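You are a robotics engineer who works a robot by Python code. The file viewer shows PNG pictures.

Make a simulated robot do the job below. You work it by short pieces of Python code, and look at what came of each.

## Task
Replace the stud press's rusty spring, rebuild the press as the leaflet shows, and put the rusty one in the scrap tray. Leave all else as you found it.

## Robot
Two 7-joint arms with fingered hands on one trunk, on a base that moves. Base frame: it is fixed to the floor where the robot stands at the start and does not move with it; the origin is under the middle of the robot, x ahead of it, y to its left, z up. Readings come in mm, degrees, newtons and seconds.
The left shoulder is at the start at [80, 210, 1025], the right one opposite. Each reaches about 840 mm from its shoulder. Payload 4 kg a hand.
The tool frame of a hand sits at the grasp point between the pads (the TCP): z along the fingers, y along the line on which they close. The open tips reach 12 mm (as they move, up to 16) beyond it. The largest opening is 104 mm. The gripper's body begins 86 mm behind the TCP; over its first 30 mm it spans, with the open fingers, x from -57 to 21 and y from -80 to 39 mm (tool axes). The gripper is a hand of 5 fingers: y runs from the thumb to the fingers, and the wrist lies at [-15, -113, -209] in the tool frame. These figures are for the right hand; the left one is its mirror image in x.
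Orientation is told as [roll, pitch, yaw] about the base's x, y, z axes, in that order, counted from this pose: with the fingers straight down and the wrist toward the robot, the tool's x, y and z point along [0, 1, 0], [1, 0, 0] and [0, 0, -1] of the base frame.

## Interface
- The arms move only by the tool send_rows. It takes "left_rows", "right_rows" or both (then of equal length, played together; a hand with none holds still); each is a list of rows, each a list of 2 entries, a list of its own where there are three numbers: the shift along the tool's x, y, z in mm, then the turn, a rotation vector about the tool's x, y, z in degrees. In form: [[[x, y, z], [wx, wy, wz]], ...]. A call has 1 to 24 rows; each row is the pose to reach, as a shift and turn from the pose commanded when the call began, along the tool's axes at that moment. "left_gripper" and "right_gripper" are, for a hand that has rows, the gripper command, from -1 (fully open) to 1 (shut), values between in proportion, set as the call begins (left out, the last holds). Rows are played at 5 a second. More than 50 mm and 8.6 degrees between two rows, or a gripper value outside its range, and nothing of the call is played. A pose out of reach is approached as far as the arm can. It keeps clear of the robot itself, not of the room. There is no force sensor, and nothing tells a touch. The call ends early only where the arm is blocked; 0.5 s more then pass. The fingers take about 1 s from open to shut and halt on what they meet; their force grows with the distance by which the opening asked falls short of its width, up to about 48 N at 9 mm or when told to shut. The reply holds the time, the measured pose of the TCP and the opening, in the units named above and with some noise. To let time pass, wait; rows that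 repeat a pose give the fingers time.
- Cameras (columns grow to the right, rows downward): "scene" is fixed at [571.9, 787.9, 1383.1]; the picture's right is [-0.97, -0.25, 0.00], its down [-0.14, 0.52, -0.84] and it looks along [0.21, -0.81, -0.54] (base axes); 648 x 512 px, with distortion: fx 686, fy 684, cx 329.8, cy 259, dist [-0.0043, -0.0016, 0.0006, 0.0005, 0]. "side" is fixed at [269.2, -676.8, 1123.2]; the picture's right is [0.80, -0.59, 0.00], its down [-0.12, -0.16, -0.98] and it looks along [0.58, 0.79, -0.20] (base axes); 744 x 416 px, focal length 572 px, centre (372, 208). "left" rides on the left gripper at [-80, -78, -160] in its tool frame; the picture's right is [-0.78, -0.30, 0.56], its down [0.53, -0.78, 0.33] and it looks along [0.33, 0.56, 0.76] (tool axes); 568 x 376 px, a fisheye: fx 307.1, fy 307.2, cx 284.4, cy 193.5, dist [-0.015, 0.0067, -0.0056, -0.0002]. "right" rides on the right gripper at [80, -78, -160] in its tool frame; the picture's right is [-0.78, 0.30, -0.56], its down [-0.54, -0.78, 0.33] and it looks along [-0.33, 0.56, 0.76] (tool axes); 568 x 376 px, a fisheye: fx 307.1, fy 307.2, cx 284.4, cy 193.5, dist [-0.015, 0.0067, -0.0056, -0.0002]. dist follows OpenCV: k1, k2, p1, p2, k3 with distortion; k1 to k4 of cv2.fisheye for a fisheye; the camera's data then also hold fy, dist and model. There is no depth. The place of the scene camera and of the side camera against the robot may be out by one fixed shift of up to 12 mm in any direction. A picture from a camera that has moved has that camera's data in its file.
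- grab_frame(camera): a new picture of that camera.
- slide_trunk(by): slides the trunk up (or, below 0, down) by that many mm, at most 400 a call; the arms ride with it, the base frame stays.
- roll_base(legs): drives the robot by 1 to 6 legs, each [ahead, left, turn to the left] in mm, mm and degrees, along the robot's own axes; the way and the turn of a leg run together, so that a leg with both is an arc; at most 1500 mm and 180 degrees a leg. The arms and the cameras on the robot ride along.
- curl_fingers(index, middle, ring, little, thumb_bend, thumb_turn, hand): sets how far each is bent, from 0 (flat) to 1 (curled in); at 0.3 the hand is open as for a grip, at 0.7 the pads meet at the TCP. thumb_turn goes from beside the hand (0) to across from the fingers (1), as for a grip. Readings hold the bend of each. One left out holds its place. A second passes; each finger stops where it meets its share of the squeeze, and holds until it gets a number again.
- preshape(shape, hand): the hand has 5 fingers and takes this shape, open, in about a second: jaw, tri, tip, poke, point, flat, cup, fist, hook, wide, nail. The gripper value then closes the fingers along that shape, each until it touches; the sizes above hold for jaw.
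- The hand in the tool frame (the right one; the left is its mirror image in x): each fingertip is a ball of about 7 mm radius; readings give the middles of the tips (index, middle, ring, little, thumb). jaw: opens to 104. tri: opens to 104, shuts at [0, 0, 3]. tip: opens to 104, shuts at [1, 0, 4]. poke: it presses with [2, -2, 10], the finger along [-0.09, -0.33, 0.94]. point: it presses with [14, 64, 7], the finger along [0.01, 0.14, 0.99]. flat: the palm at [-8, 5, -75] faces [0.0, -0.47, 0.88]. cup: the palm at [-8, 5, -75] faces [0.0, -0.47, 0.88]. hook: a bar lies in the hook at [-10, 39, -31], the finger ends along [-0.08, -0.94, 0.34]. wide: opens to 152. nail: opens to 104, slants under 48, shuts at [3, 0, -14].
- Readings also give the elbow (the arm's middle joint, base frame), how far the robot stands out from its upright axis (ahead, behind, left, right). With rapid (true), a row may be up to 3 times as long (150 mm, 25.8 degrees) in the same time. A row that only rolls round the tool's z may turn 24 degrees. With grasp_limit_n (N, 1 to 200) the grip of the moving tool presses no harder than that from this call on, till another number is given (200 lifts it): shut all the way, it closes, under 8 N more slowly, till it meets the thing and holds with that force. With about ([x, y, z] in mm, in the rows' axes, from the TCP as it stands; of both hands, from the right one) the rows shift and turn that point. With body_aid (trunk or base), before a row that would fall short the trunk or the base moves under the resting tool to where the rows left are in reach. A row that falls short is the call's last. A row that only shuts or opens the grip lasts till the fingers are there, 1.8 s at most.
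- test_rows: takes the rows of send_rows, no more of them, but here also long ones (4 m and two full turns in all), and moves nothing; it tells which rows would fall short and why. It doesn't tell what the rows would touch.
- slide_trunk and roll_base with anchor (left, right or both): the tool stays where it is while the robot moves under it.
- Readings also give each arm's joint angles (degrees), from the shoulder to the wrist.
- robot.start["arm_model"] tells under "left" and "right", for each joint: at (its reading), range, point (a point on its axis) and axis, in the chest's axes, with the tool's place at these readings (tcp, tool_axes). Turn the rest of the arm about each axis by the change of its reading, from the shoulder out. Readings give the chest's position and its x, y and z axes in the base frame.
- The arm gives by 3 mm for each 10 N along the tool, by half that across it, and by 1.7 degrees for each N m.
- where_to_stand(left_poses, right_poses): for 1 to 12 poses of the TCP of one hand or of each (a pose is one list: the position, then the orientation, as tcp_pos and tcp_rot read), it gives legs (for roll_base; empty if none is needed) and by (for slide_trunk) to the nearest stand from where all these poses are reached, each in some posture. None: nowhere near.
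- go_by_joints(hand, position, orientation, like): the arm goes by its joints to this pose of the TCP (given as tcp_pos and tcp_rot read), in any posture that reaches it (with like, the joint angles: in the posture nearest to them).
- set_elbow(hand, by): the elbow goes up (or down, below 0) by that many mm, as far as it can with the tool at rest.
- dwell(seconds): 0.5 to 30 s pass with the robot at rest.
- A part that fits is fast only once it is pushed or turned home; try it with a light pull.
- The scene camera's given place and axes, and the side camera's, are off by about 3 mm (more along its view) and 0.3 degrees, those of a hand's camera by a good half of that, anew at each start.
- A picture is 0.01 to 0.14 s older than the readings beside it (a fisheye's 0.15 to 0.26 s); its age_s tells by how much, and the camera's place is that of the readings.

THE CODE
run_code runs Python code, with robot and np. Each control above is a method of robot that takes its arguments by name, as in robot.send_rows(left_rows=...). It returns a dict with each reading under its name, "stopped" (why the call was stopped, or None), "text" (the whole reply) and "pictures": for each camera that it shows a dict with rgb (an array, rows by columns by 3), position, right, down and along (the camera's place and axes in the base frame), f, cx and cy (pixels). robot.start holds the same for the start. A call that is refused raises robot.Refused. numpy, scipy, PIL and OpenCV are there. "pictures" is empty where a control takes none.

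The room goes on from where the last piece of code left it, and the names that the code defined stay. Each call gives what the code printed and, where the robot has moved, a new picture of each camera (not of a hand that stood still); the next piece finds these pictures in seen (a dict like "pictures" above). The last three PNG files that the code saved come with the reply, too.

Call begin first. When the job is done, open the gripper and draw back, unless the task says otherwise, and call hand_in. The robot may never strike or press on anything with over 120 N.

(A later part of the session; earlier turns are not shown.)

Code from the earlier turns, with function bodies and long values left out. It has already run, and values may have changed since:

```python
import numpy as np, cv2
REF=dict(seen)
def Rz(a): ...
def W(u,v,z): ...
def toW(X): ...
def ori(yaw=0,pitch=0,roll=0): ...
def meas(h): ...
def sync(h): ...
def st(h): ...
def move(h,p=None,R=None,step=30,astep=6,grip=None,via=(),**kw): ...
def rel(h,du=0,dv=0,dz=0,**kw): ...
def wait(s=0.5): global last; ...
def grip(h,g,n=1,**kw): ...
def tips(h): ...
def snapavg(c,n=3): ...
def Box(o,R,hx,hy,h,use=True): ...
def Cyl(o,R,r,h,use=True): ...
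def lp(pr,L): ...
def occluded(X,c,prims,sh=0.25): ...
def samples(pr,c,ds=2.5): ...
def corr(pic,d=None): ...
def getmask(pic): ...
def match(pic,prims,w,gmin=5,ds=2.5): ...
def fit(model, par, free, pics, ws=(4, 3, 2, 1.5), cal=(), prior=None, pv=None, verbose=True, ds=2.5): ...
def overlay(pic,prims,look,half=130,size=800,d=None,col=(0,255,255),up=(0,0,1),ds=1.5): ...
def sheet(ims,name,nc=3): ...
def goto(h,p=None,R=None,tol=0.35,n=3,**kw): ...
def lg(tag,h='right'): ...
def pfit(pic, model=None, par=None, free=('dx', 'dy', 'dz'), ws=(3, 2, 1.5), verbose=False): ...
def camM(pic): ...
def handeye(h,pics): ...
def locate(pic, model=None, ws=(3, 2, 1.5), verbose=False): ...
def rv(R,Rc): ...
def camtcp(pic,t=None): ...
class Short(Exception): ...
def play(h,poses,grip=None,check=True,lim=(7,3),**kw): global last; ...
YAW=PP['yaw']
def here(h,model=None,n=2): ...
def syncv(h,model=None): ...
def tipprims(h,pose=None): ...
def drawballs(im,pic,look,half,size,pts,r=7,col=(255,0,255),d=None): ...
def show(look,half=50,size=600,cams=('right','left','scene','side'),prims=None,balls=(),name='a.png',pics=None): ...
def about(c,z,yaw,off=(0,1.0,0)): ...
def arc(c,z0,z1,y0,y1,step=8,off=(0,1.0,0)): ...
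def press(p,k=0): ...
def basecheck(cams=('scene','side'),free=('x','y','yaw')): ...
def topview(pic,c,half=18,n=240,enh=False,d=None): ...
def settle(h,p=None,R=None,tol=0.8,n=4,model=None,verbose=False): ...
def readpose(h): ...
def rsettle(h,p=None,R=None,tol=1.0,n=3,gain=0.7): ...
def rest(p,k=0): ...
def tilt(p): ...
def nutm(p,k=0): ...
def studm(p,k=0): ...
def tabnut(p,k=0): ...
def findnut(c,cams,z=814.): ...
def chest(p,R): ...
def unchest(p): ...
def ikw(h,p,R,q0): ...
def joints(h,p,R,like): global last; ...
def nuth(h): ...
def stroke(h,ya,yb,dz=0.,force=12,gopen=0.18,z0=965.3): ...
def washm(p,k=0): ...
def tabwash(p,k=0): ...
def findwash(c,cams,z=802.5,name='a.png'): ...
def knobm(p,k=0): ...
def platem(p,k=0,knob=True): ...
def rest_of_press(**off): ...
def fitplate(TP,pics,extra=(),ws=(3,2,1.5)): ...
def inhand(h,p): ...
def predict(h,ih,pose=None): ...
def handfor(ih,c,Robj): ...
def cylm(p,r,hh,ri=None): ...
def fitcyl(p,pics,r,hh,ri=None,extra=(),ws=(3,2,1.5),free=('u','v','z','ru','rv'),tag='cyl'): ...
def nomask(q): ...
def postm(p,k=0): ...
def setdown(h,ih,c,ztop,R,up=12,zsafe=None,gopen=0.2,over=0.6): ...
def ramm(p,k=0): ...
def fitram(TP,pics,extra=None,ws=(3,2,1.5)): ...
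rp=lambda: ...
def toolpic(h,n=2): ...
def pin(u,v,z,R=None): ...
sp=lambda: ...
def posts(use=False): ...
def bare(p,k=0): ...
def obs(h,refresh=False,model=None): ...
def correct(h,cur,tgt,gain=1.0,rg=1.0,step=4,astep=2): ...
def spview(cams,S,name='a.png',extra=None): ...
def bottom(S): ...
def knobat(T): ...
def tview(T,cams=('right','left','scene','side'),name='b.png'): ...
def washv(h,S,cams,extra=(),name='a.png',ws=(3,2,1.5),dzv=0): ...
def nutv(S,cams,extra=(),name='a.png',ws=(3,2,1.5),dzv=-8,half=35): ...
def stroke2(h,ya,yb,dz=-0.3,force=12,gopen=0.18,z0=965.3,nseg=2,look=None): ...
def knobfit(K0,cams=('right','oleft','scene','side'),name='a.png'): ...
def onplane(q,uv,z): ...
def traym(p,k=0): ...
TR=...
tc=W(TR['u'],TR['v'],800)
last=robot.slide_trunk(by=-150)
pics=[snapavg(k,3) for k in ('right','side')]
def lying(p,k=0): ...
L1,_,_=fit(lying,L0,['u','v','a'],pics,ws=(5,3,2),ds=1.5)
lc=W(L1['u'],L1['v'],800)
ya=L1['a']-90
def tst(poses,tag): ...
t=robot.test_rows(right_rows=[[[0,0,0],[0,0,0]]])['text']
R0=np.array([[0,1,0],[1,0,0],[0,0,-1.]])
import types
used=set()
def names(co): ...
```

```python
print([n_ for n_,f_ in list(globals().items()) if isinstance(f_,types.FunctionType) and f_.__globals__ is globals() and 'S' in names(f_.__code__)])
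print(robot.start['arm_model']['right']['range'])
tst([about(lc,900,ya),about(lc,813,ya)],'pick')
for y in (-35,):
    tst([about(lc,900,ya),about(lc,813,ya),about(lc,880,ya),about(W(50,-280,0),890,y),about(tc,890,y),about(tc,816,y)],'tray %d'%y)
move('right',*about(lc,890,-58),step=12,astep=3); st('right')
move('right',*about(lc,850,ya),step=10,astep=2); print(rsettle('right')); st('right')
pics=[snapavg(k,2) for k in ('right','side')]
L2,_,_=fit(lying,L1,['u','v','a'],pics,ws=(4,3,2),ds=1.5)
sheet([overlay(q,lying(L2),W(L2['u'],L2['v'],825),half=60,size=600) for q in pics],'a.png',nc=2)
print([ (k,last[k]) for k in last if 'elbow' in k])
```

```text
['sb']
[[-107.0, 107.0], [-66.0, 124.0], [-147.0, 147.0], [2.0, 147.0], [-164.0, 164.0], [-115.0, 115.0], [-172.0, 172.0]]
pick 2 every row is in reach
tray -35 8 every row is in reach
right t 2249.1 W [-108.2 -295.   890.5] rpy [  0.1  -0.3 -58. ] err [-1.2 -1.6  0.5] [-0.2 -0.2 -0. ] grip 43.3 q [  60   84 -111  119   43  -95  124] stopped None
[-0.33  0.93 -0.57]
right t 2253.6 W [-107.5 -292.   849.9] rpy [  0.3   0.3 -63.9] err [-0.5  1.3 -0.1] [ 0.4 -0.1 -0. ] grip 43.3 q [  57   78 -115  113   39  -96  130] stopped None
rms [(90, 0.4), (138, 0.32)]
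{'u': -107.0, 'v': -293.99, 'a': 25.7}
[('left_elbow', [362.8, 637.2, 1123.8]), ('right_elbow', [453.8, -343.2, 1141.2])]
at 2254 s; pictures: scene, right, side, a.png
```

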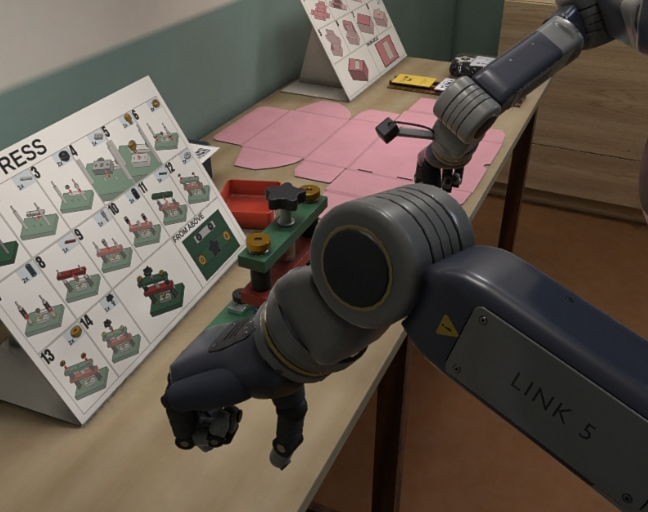

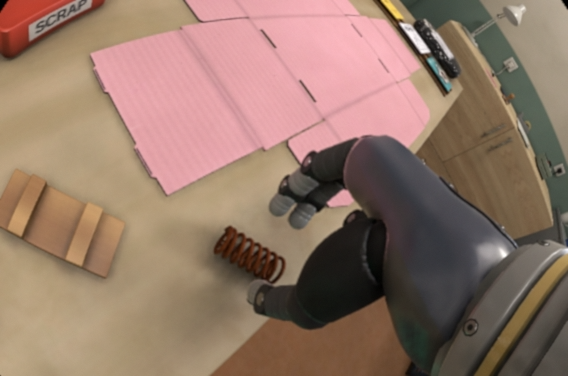

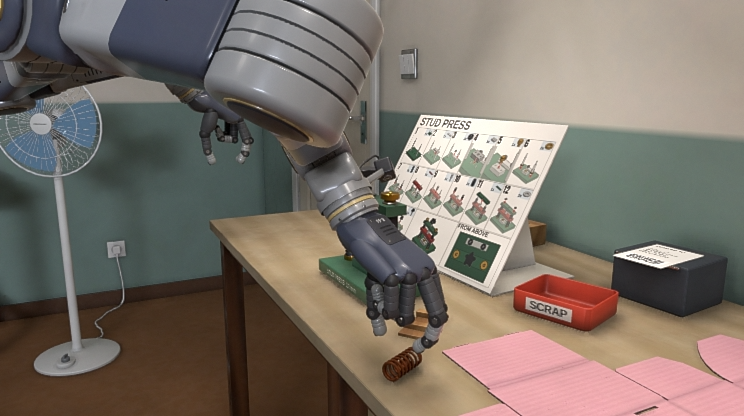

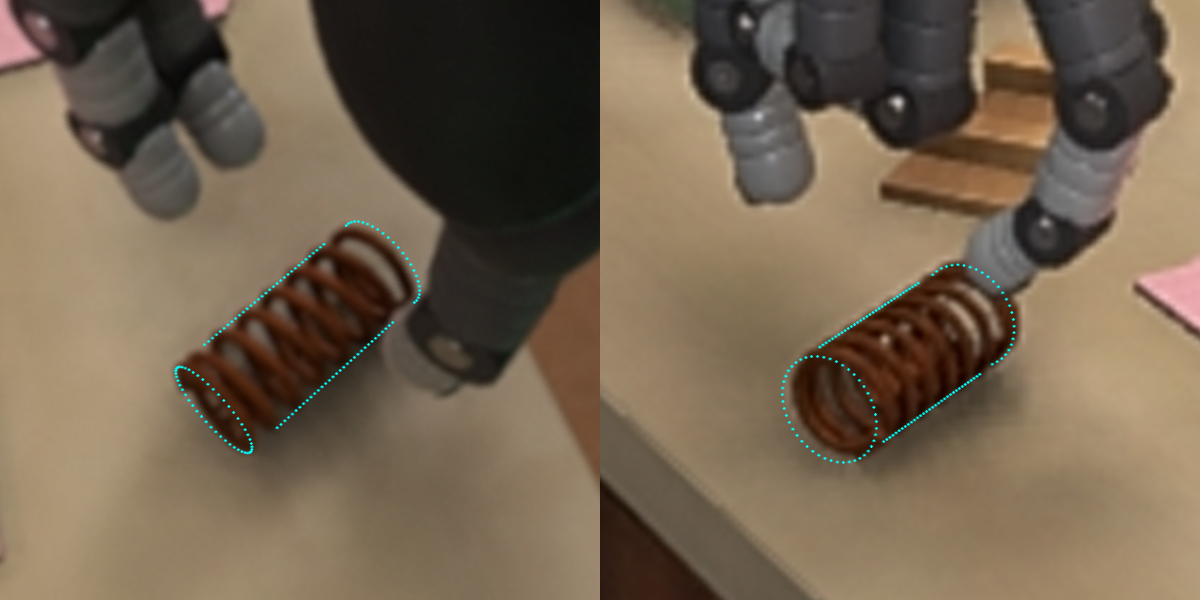

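```python
lc=W(L2['u'],L2['v'],800); ya=L2['a']-90; of=(0,-0.7,0)
move('right',*about(lc,830,ya,of),step=6); print(rsettle('right'))
move('right',*about(lc,813,ya,of),step=3); print(rsettle('right')); st('right')
grip('right',1,grasp_limit_n=10); wait(); tips('right')
rel('right',dz=15,step=3); wait(3); tips('right'); st('right')
pics=[snapavg(k,2) for k in ('right','side')]
L3,_,_=fit(lying,dict(L2,z=826.5),['u','v','z','a'],pics,ws=(4,3,2),ds=1.5)
sheet([overlay(q,lying(L3),W(L3['u'],L3['v'],830),half=50,size=600) for q in pics],'a.png',nc=2)
m_,Rm_=readpose('right'); ihC=Rm_.T@(W(L3['u'],L3['v'],L3['z'])-m_); print(ihC)
```

```text
[-0.08  0.3   0.55]
[-0.74 -0.98  0.93]
right t 2260.6 W [-107.5 -296.   813.3] rpy [  0.5  -0.1 -64.4] err [-0.9 -1.4  0.3] [ 0.1 -0.5 -0.1] grip 43.3 q [  57   74 -120  110   34  -92  132] stopped None
tri 18.5 [0.63, 0.63, 1.0, 1.0, 0.63, 1.0] [[8.0, 16.8, 4.2], [-9.4, 16.0, 3.8], [-24.7, -7.5, -63.6], [-35.9, -7.0, -68.2], [-0.2, -17.2, 4.2]]
tri 18.5 [0.63, 0.63, 1.0, 1.0, 0.63, 1.0] [[8.0, 16.8, 4.2], [-9.4, 16.0, 3.8], [-25.6, -4.1, -66.1], [-36.9, -5.0, -71.5], [-0.2, -17.2, 4.2]]
right t 2267.3 W [-107.6 -295.9  827.5] rpy [  0.5  -0.1 -64.4] err [-0.9 -1.3 -0.5] [ 0.1 -0.5 -0.1] grip 18.5 q [  57   76 -118  111   36  -94  131] stopped None
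rms [(48, 0.55), (120, 0.43)]
{'u': -105.27, 'v': -296.19, 'z': 828.78, 'a': 29.34}
[ 1.21  0.6  -1.36]
at 2267 s; pictures: scene, right, side, a.png
```

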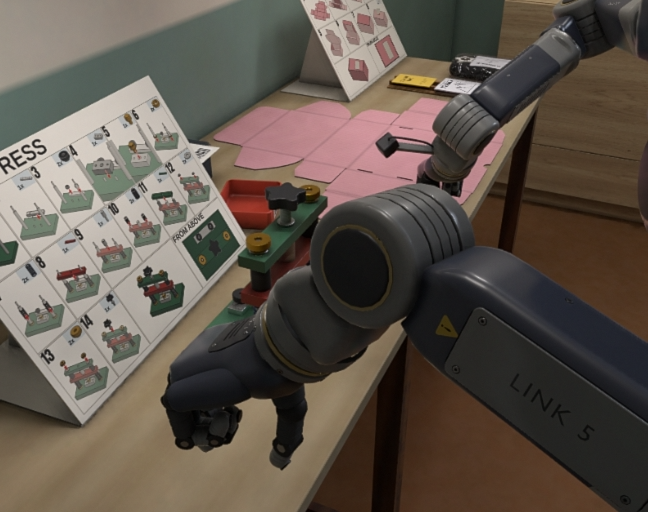

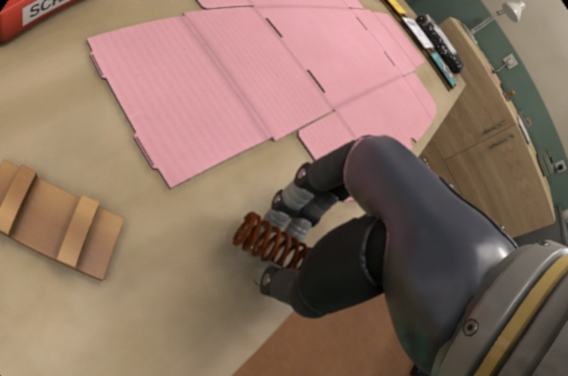

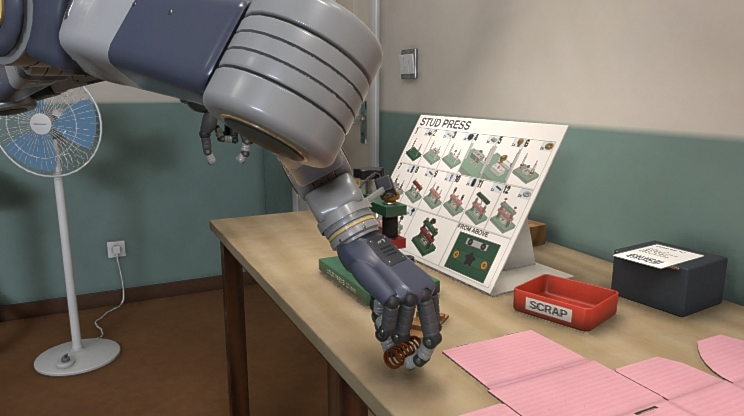

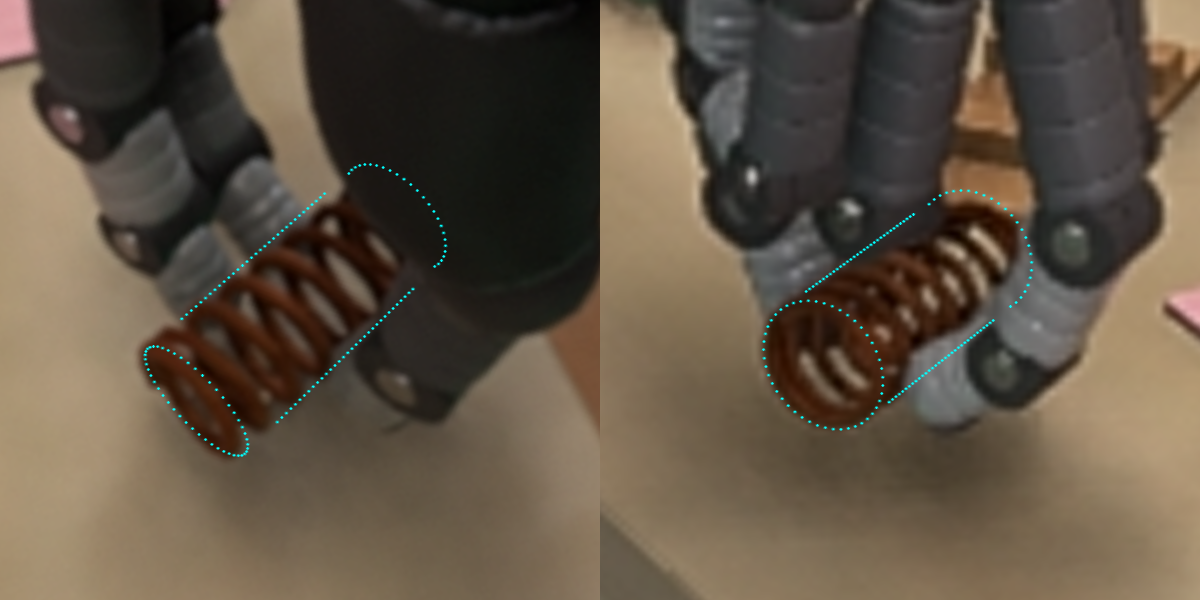

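```python
def leg(c,z,y,step=8):
    move('right',*about(c,z,y,of),step=step,astep=2.5); w_=last['right_grip_width']; print(toW(meas('right')[0]).round(0),w_,last['right_fingertips'][4])
    assert w_>10,'lost'
leg(W(-60,-300,0),832,-56); leg(W(0,-305,0),832,-45); leg(W(70,-300,0),836,-35); leg(W(95,-290,0),868,-35)
wait(); st('right')
pics=[snapavg(k,2) for k in ('right','scene','side')]
sheet([overlay(q,traym(TR),W(150,-265,840),half=110,size=600) for q in pics],'a.png')
```

```text
[ -60. -303.  831.] 18.5 [-0.2, -17.2, 4.2]
[  -0. -308.  832.] 17.6 [-0.1, -18.4, 2.8]
[  70. -300.  835.] 19.2 [1.1, -17.4, 2.6]
[  95. -292.  869.] 19.1 [1.5, -17.9, 3.1]
right t 2275.1 W [  95.3 -291.7  868.4] rpy [  0.1   0.1 -35.1] err [-0.3 -1.3  0.4] [ 0.1  0.  -0.1] grip 19.1 q [  43   85 -108   77   50  -64   87] stopped None
at 2275 s; pictures: scene, right, side, a.png
```

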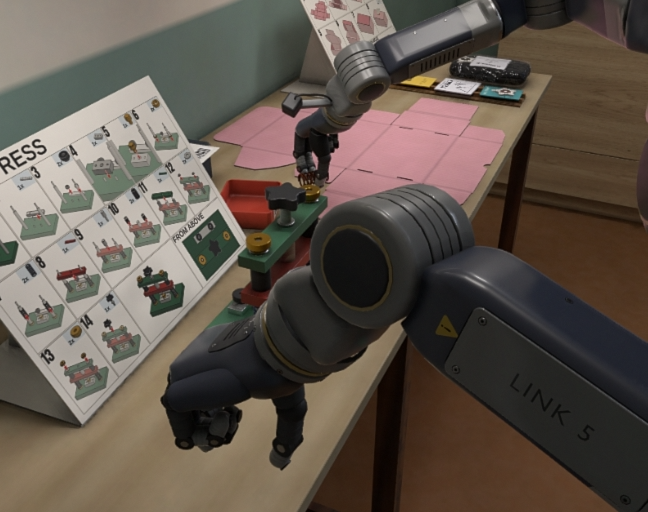

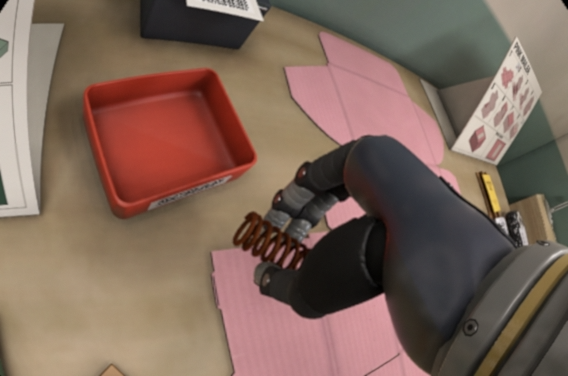

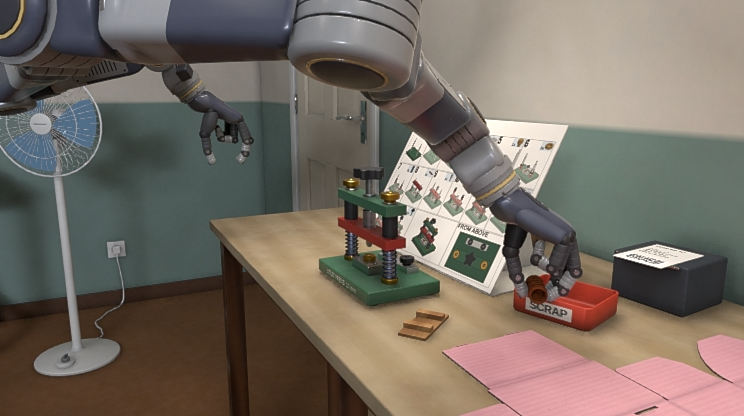

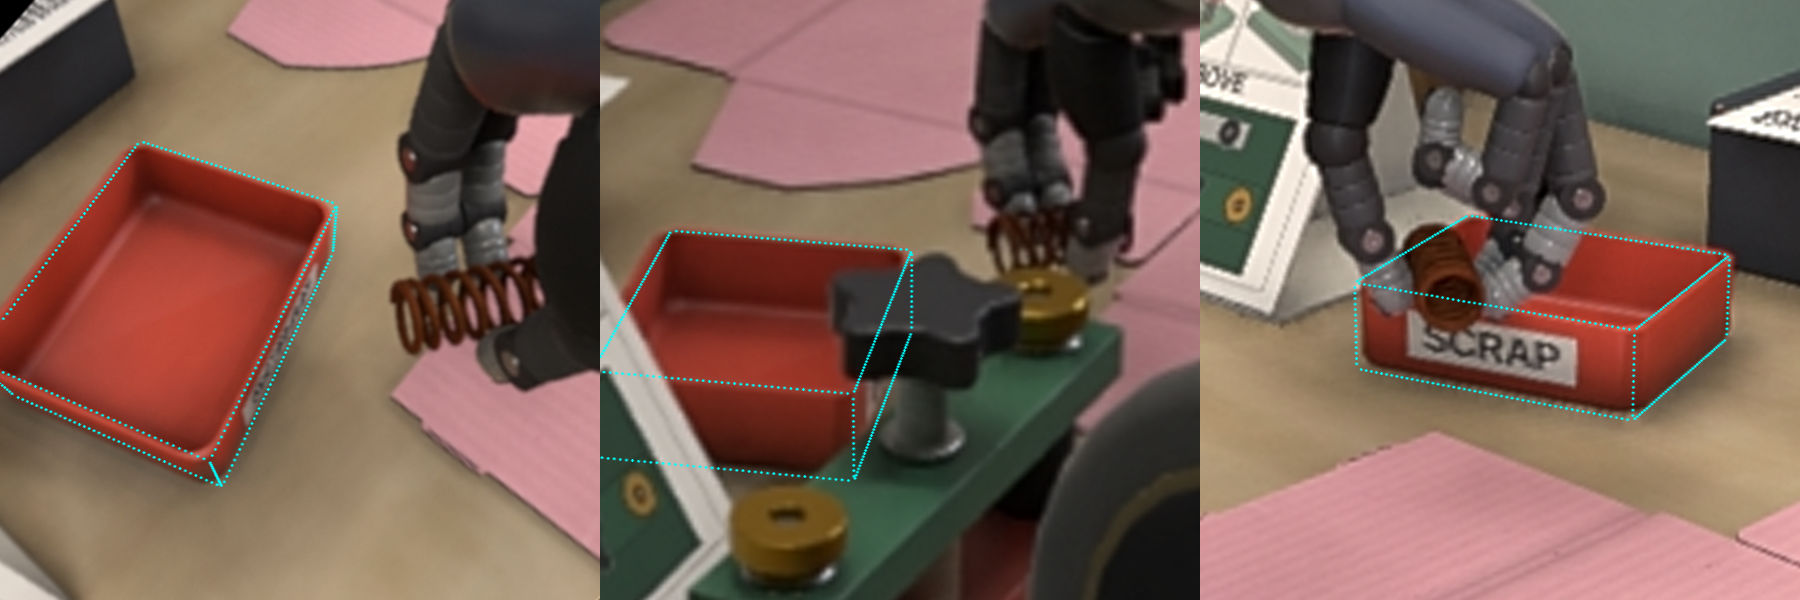

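```python
tc2=W(TR['u']-1,TR['v']-2,800)
leg(W(150,-268,0),868,-35); leg(tc2,866,-35); print(rsettle('right'))
leg(tc2,832,-35,step=5); wait(); st('right')
pics=[snapavg(k,2) for k in ('right','scene','side')]
sheet([overlay(q,traym(TR),W(197,-243,835),half=85,size=600) for q in pics],'a.png')
```

```text
[ 152. -269.  867.] 19.5 [-0.7, -17.4, 3.1]
[ 197. -248.  866.] 20.0 [1.4, -17.7, 2.6]
[-0.25 -0.67  0.43]
[ 199. -244.  833.] 20.0 [1.4, -17.7, 2.6]
right t 2284.0 W [ 198.5 -244.4  833.3] rpy [  0.1   0.  -35.1] err [1.4 0.6 1.3] [ 0.1 -0.1 -0.1] grip 20.0 q [  19   78 -104   40   55  -56   75] stopped None
at 2284 s; pictures: scene, right, side, a.png
```

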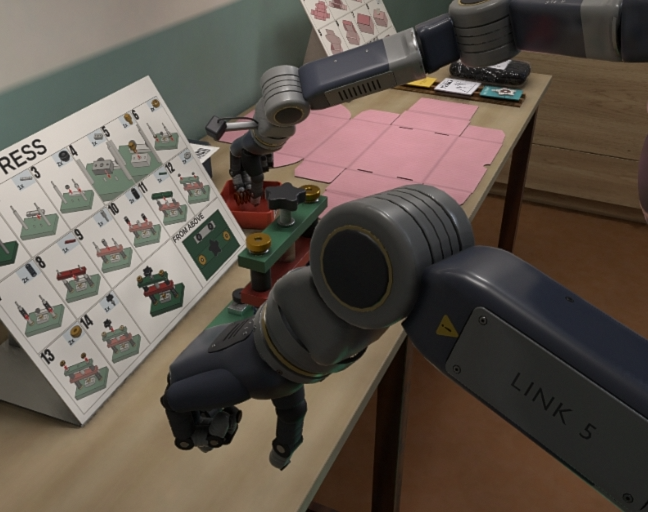

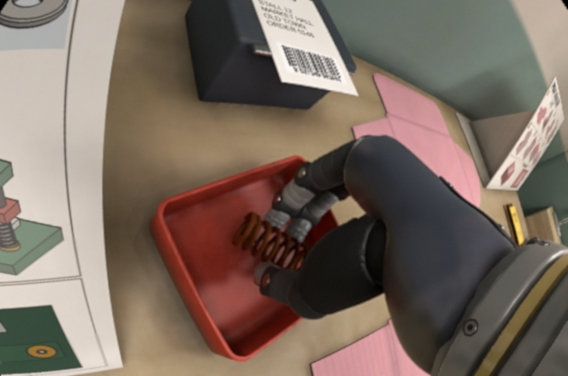

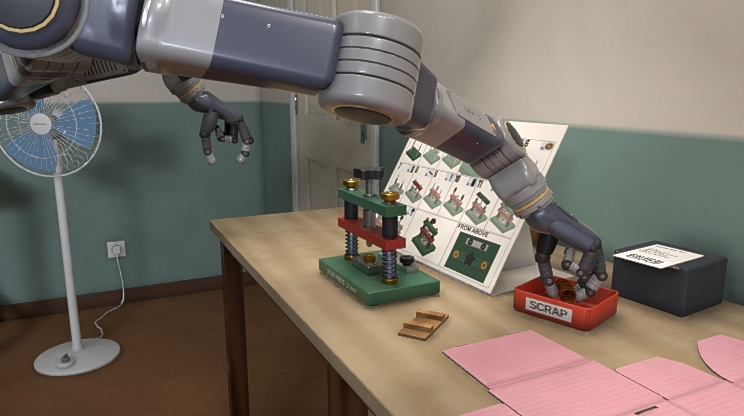

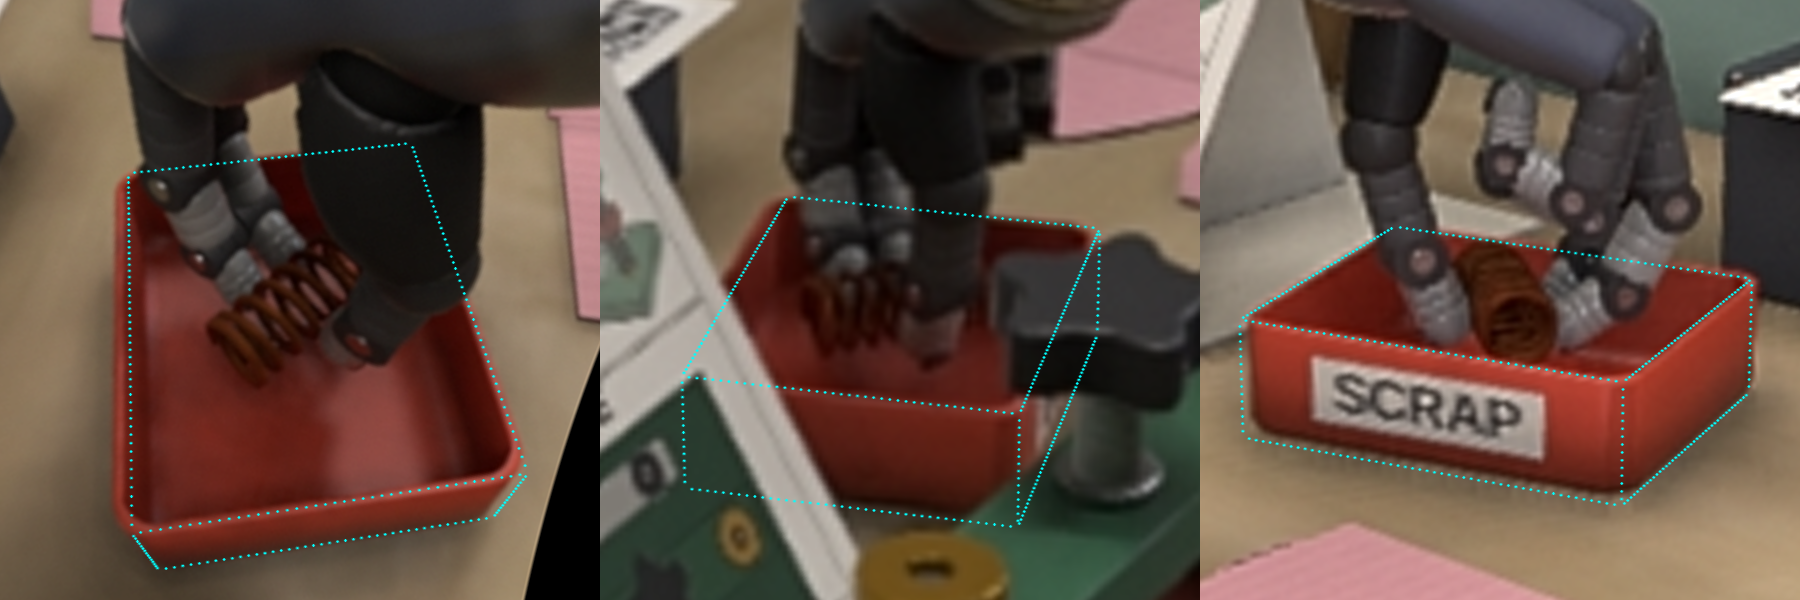

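```python
tc3=tc2+Rz(YAW-35)@np.array([-6.,0,0])
leg(tc3,826,-35,step=3); leg(tc3,816.5,-35,step=2); wait(); st('right')
grip('right',0.52,grasp_limit_n=5); wait(); tips('right')
grip('right',0.42,grasp_limit_n=5); wait(); tips('right')
rel('right',dz=25,step=4); wait(); tips('right')
rel('right',dz=50,step=10); wait(); st('right')
pics=[snapavg(k,2) for k in ('right','scene','side')]
sheet([overlay(q,traym(TR),W(197,-243,825),half=85,size=600) for q in pics],'a.png')
```

```text
[ 194. -242.  827.] 20.0 [1.4, -17.7, 2.6]
[ 191. -242.  818.] 20.0 [1.4, -17.7, 2.6]
right t 2286.6 W [ 191.3 -241.7  817.9] rpy [  0.1   0.  -35.1] err [-0.9 -0.2  1.4] [ 0.1 -0.1 -0.1] grip 20.0 q [  19   76 -105   40   53  -55   77] stopped None
tri 22.7 [0.62, 0.62, 1.0, 1.0, 0.61, 1.0] [[9.2, 18.4, 3.9], [-8.3, 18.3, 3.5], [-25.6, -4.1, -66.1], [-36.9, -5.0, -71.5], [0.7, -20.2, 3.1]]
tri 29.7 [0.59, 0.59, 0.95, 0.96, 0.59, 1.0] [[9.0, 22.3, 3.6], [-9.1, 22.3, 2.7], [-25.0, -7.2, -56.3], [-36.6, -8.2, -62.0], [-0.2, -22.9, 3.0]]
tri 29.7 [0.59, 0.59, 0.95, 0.96, 0.59, 1.0] [[9.0, 22.3, 3.6], [-9.1, 22.3, 2.7], [-26.0, -6.4, -54.7], [-36.6, -8.2, -62.0], [-0.2, -22.9, 3.0]]
right t 2293.5 W [ 190.5 -240.8  893.8] rpy [  0.1   0.  -34.6] err [-1.7  0.7  2.3] [ 0.1 -0.1  0.4] grip 29.7 q [  23   84 -103   48   57  -62   75] stopped None
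at 2293 s; pictures: scene, right, side, a.png
```

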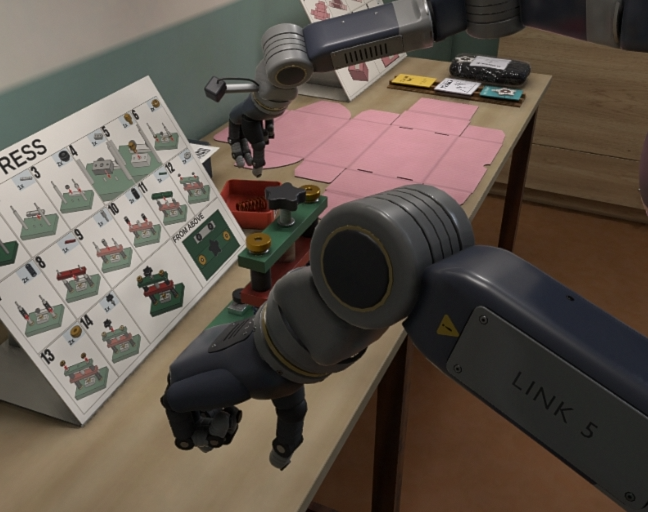

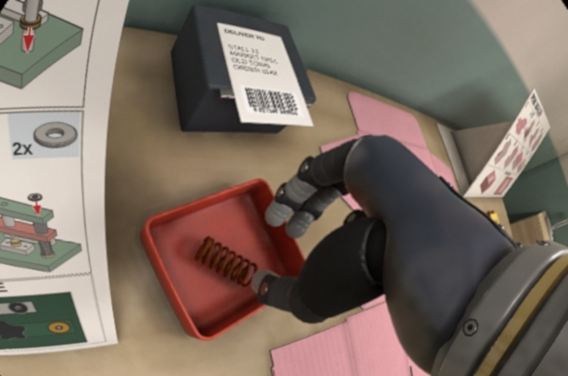

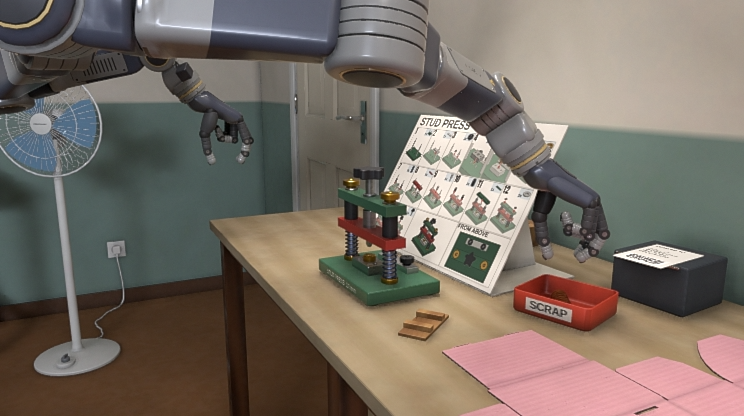

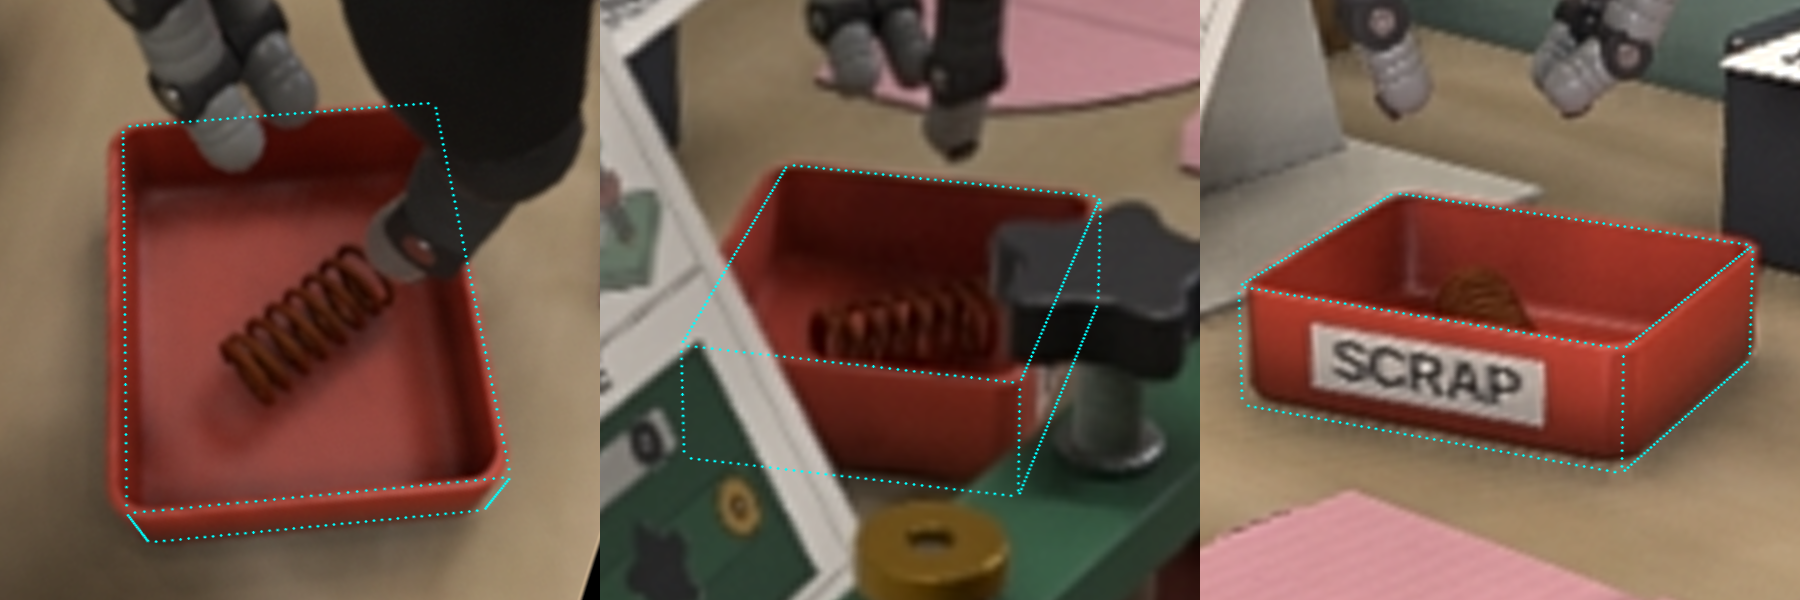

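```python
move('right',W(-120,-320,1000),ori(-10),step=20,via=[(W(120,-290,950),ori(-30))]); grip('right',-1,grasp_limit_n=30); st('right')
try:
    move('left',W(-230,260,960),ori(-10),step=20)
except Short as ex: print(ex)
grip('left',-1,grasp_limit_n=30); wait(1.0); st('left')
from PIL import Image
rows=[]
for c_ in ('scene','side'):
    now=snapavg(c_,3)['rgb']; ref=REF[c_]['rgb'] if isinstance(REF[c_],dict) else REF[c_]
    df=np.clip(np.abs(cv2.GaussianBlur(now,(3,3),0).astype(int)-cv2.GaussianBlur(ref,(3,3),0).astype(int))*4,0,255).astype(np.uint8)
    Image.fromarray(np.hstack([ref,now,df])).save(c_+'_cmp.png')
basecheck(free=('x','y','yaw','zt','zr','dnL','dnR'))
pics=[snapavg(k,3) for k in ('scene','side')]
refs=[dict(q,rgb=(REF[q['cam']]['rgb'] if isinstance(REF[q['cam']],dict) else REF[q['cam']])) for q in pics]
sheet([overlay(q,[],W(5,0,900),half=125,size=700) for q in refs+pics],'a.png',nc=2)
```

```text
right t 2302.9 W [-120.  -319.8  999.4] rpy [ 0.1 -0.1 -9.7] err [-0.   0.2 -0.6] [ 0.1 -0.1  0.3] grip 97.4 q [ 93 102 -95 128  66 -55  57] stopped None
left hand would fall short: row 7 (row 7: the arm would meet the robot's body; short by 19.0 mm and 1.0 degrees; the last pose is in reach with the trunk moved by 50.0 mm; with body_aid the robot looks for a place from which the rows are in reach)
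left fingertips at the last pose, as now bent (base frame): [[651.0, 345.0, 956.0], [657.0, 360.0, 956.0], [629.0, 388.0, 1015.0], [632.0, 399.0, 1022.0], [599.0, 371.0, 957.0]]
left t 2305.3 W [-149.3  360.3  982.7] rpy [-0.  -0.1 -0.1] err [-0.3 -2.2  1. ] [-0.1  0.  -0.1] grip 101.9 q [106  75 -86 126  68 -67  19] stopped None
press shift [0.1  0.23] yaw -0.09 {'zt': np.float64(950.43), 'zr': np.float64(898.44), 'dnL': np.float64(0.22), 'dnR': np.float64(0.18)}
at 2308 s; pictures: scene, right, left, side, scene_cmp.png, a.png
```

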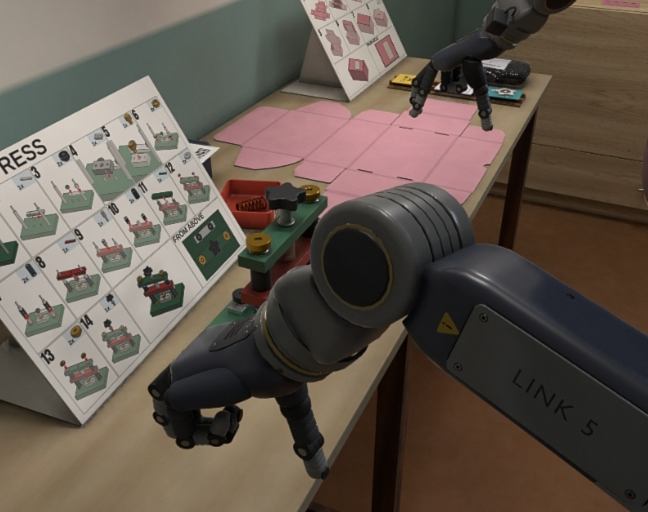

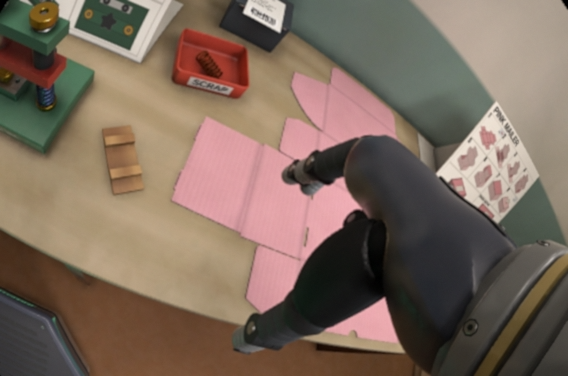

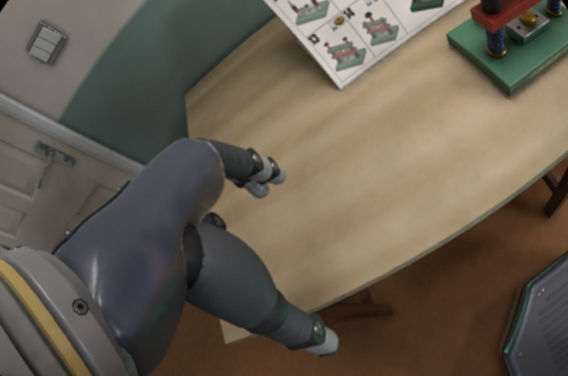

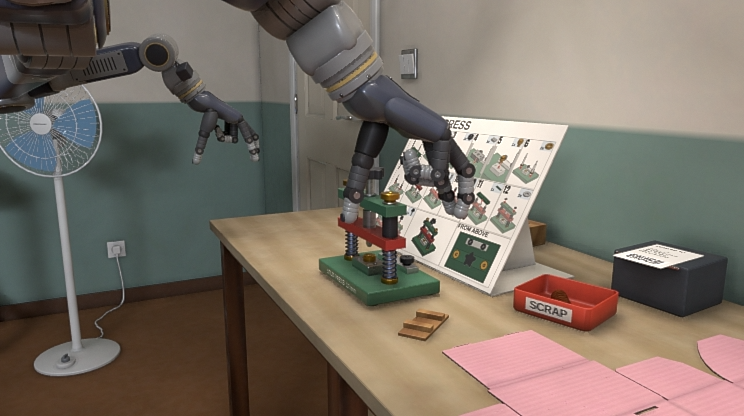

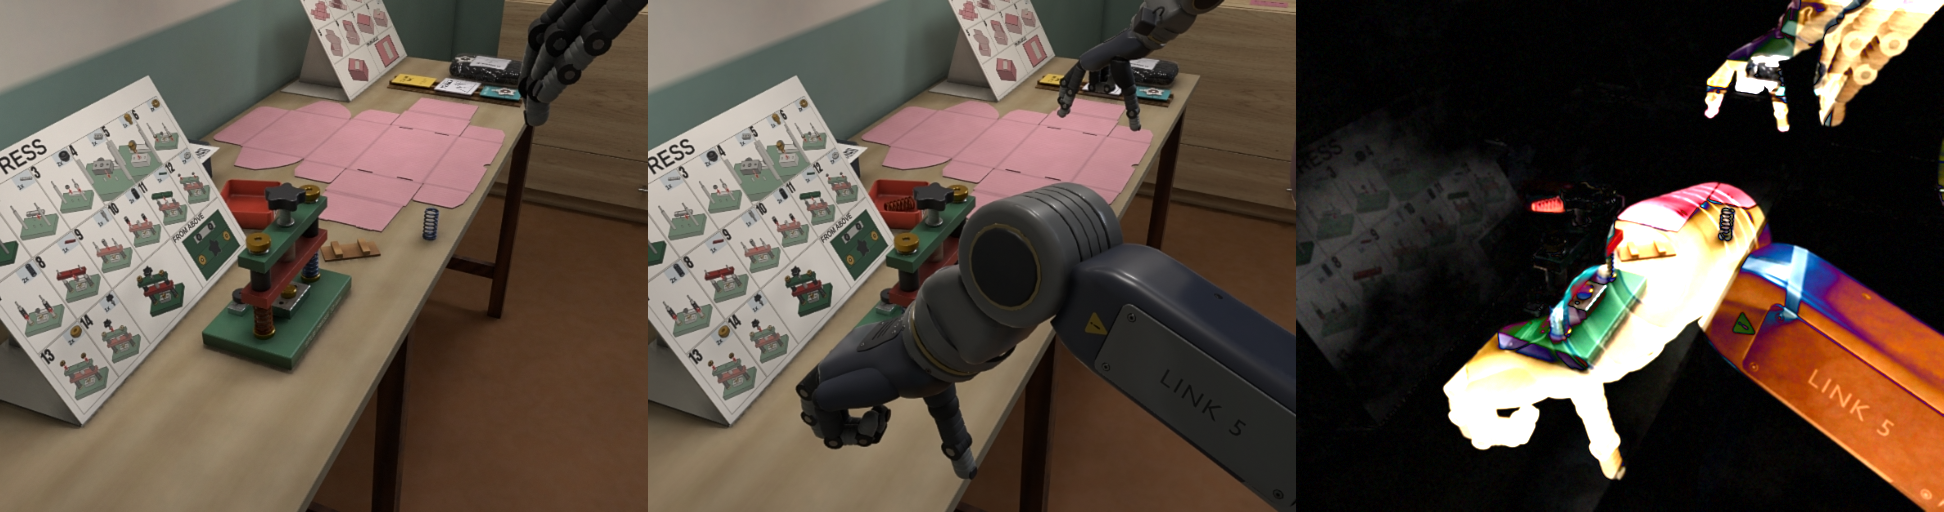

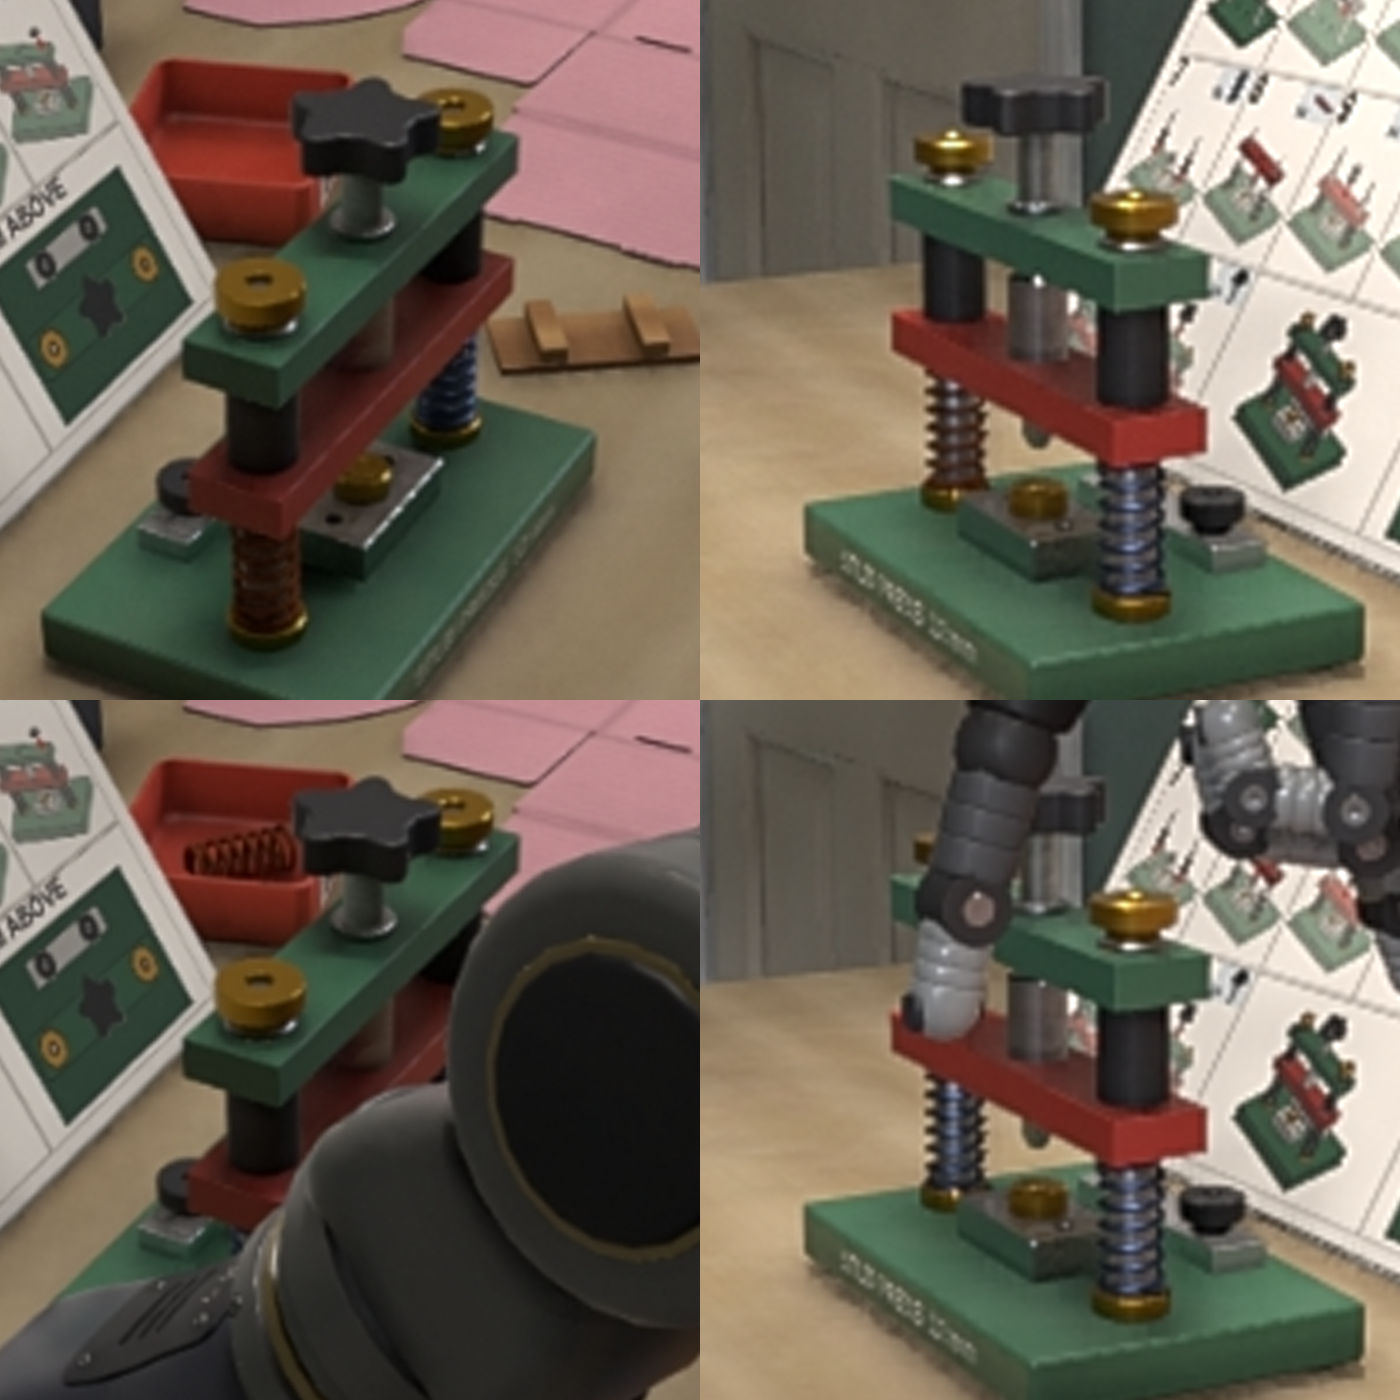

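```python
last=robot.slide_trunk(by=170); wait(); sync('left'); sync('right')
for tgt in (W(-200,170,1180),W(-170,180,1180)):
    try:
        move('left',tgt,ori(-10),step=20); break
    except Short as ex: print(str(ex)[:120])
wait(1.5); st('left'); st('right')
for c_ in ('scene','side'):
    now=snapavg(c_,3)['rgb']; ref=REF[c_]['rgb'] if isinstance(REF[c_],dict) else REF[c_]
    df=np.clip(np.abs(cv2.GaussianBlur(now,(3,3),0).astype(int)-cv2.GaussianBlur(ref,(3,3),0).astype(int))*4,0,255).astype(np.uint8)
    Image.fromarray(np.hstack([ref,now,df])).save(c_+'_cmp.png')
basecheck(free=('x','y','yaw','zt','zr','dnL','dnR'))
pics=[snapavg(k,3) for k in ('scene','side')]
refs=[dict(q,rgb=(REF[q['cam']]['rgb'] if isinstance(REF[q['cam']],dict) else REF[q['cam']])) for q in pics]
sheet([overlay(q,[],W(5,0,900),half=125,size=700) for q in refs+pics],'a.png',nc=2)
```

```text
left hand would fall short: row 8, 9, 10 (row 8: the arm would meet the robot's body; short by 15.0 mm and 1.0 degrees; 
left t 2318.3 W [-171.2  180.3 1180.5] rpy [  0.1   0.  -10.1] err [-1.2  0.3  0.5] [ 0.1 -0.  -0.1] grip 101.9 q [ 70  81 -80 142  61 -85  59] stopped None
right t 2318.3 W [-121.  -322.4 1169.2] rpy [ 0.1 -0.1 -9.7] err [-0.  -0.3  0.1] [0. 0. 0.] grip 97.4 q [ 93 103 -94 128  67 -55  57] stopped None
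press shift [0.21 0.2 ] yaw 0.06 {'zt': np.float64(950.27), 'zr': np.float64(898.49), 'dnL': np.float64(-0.01), 'dnR': np.float64(0.13)}
at 2322 s; pictures: scene, right, left, side, scene_cmp.png, a.png
```

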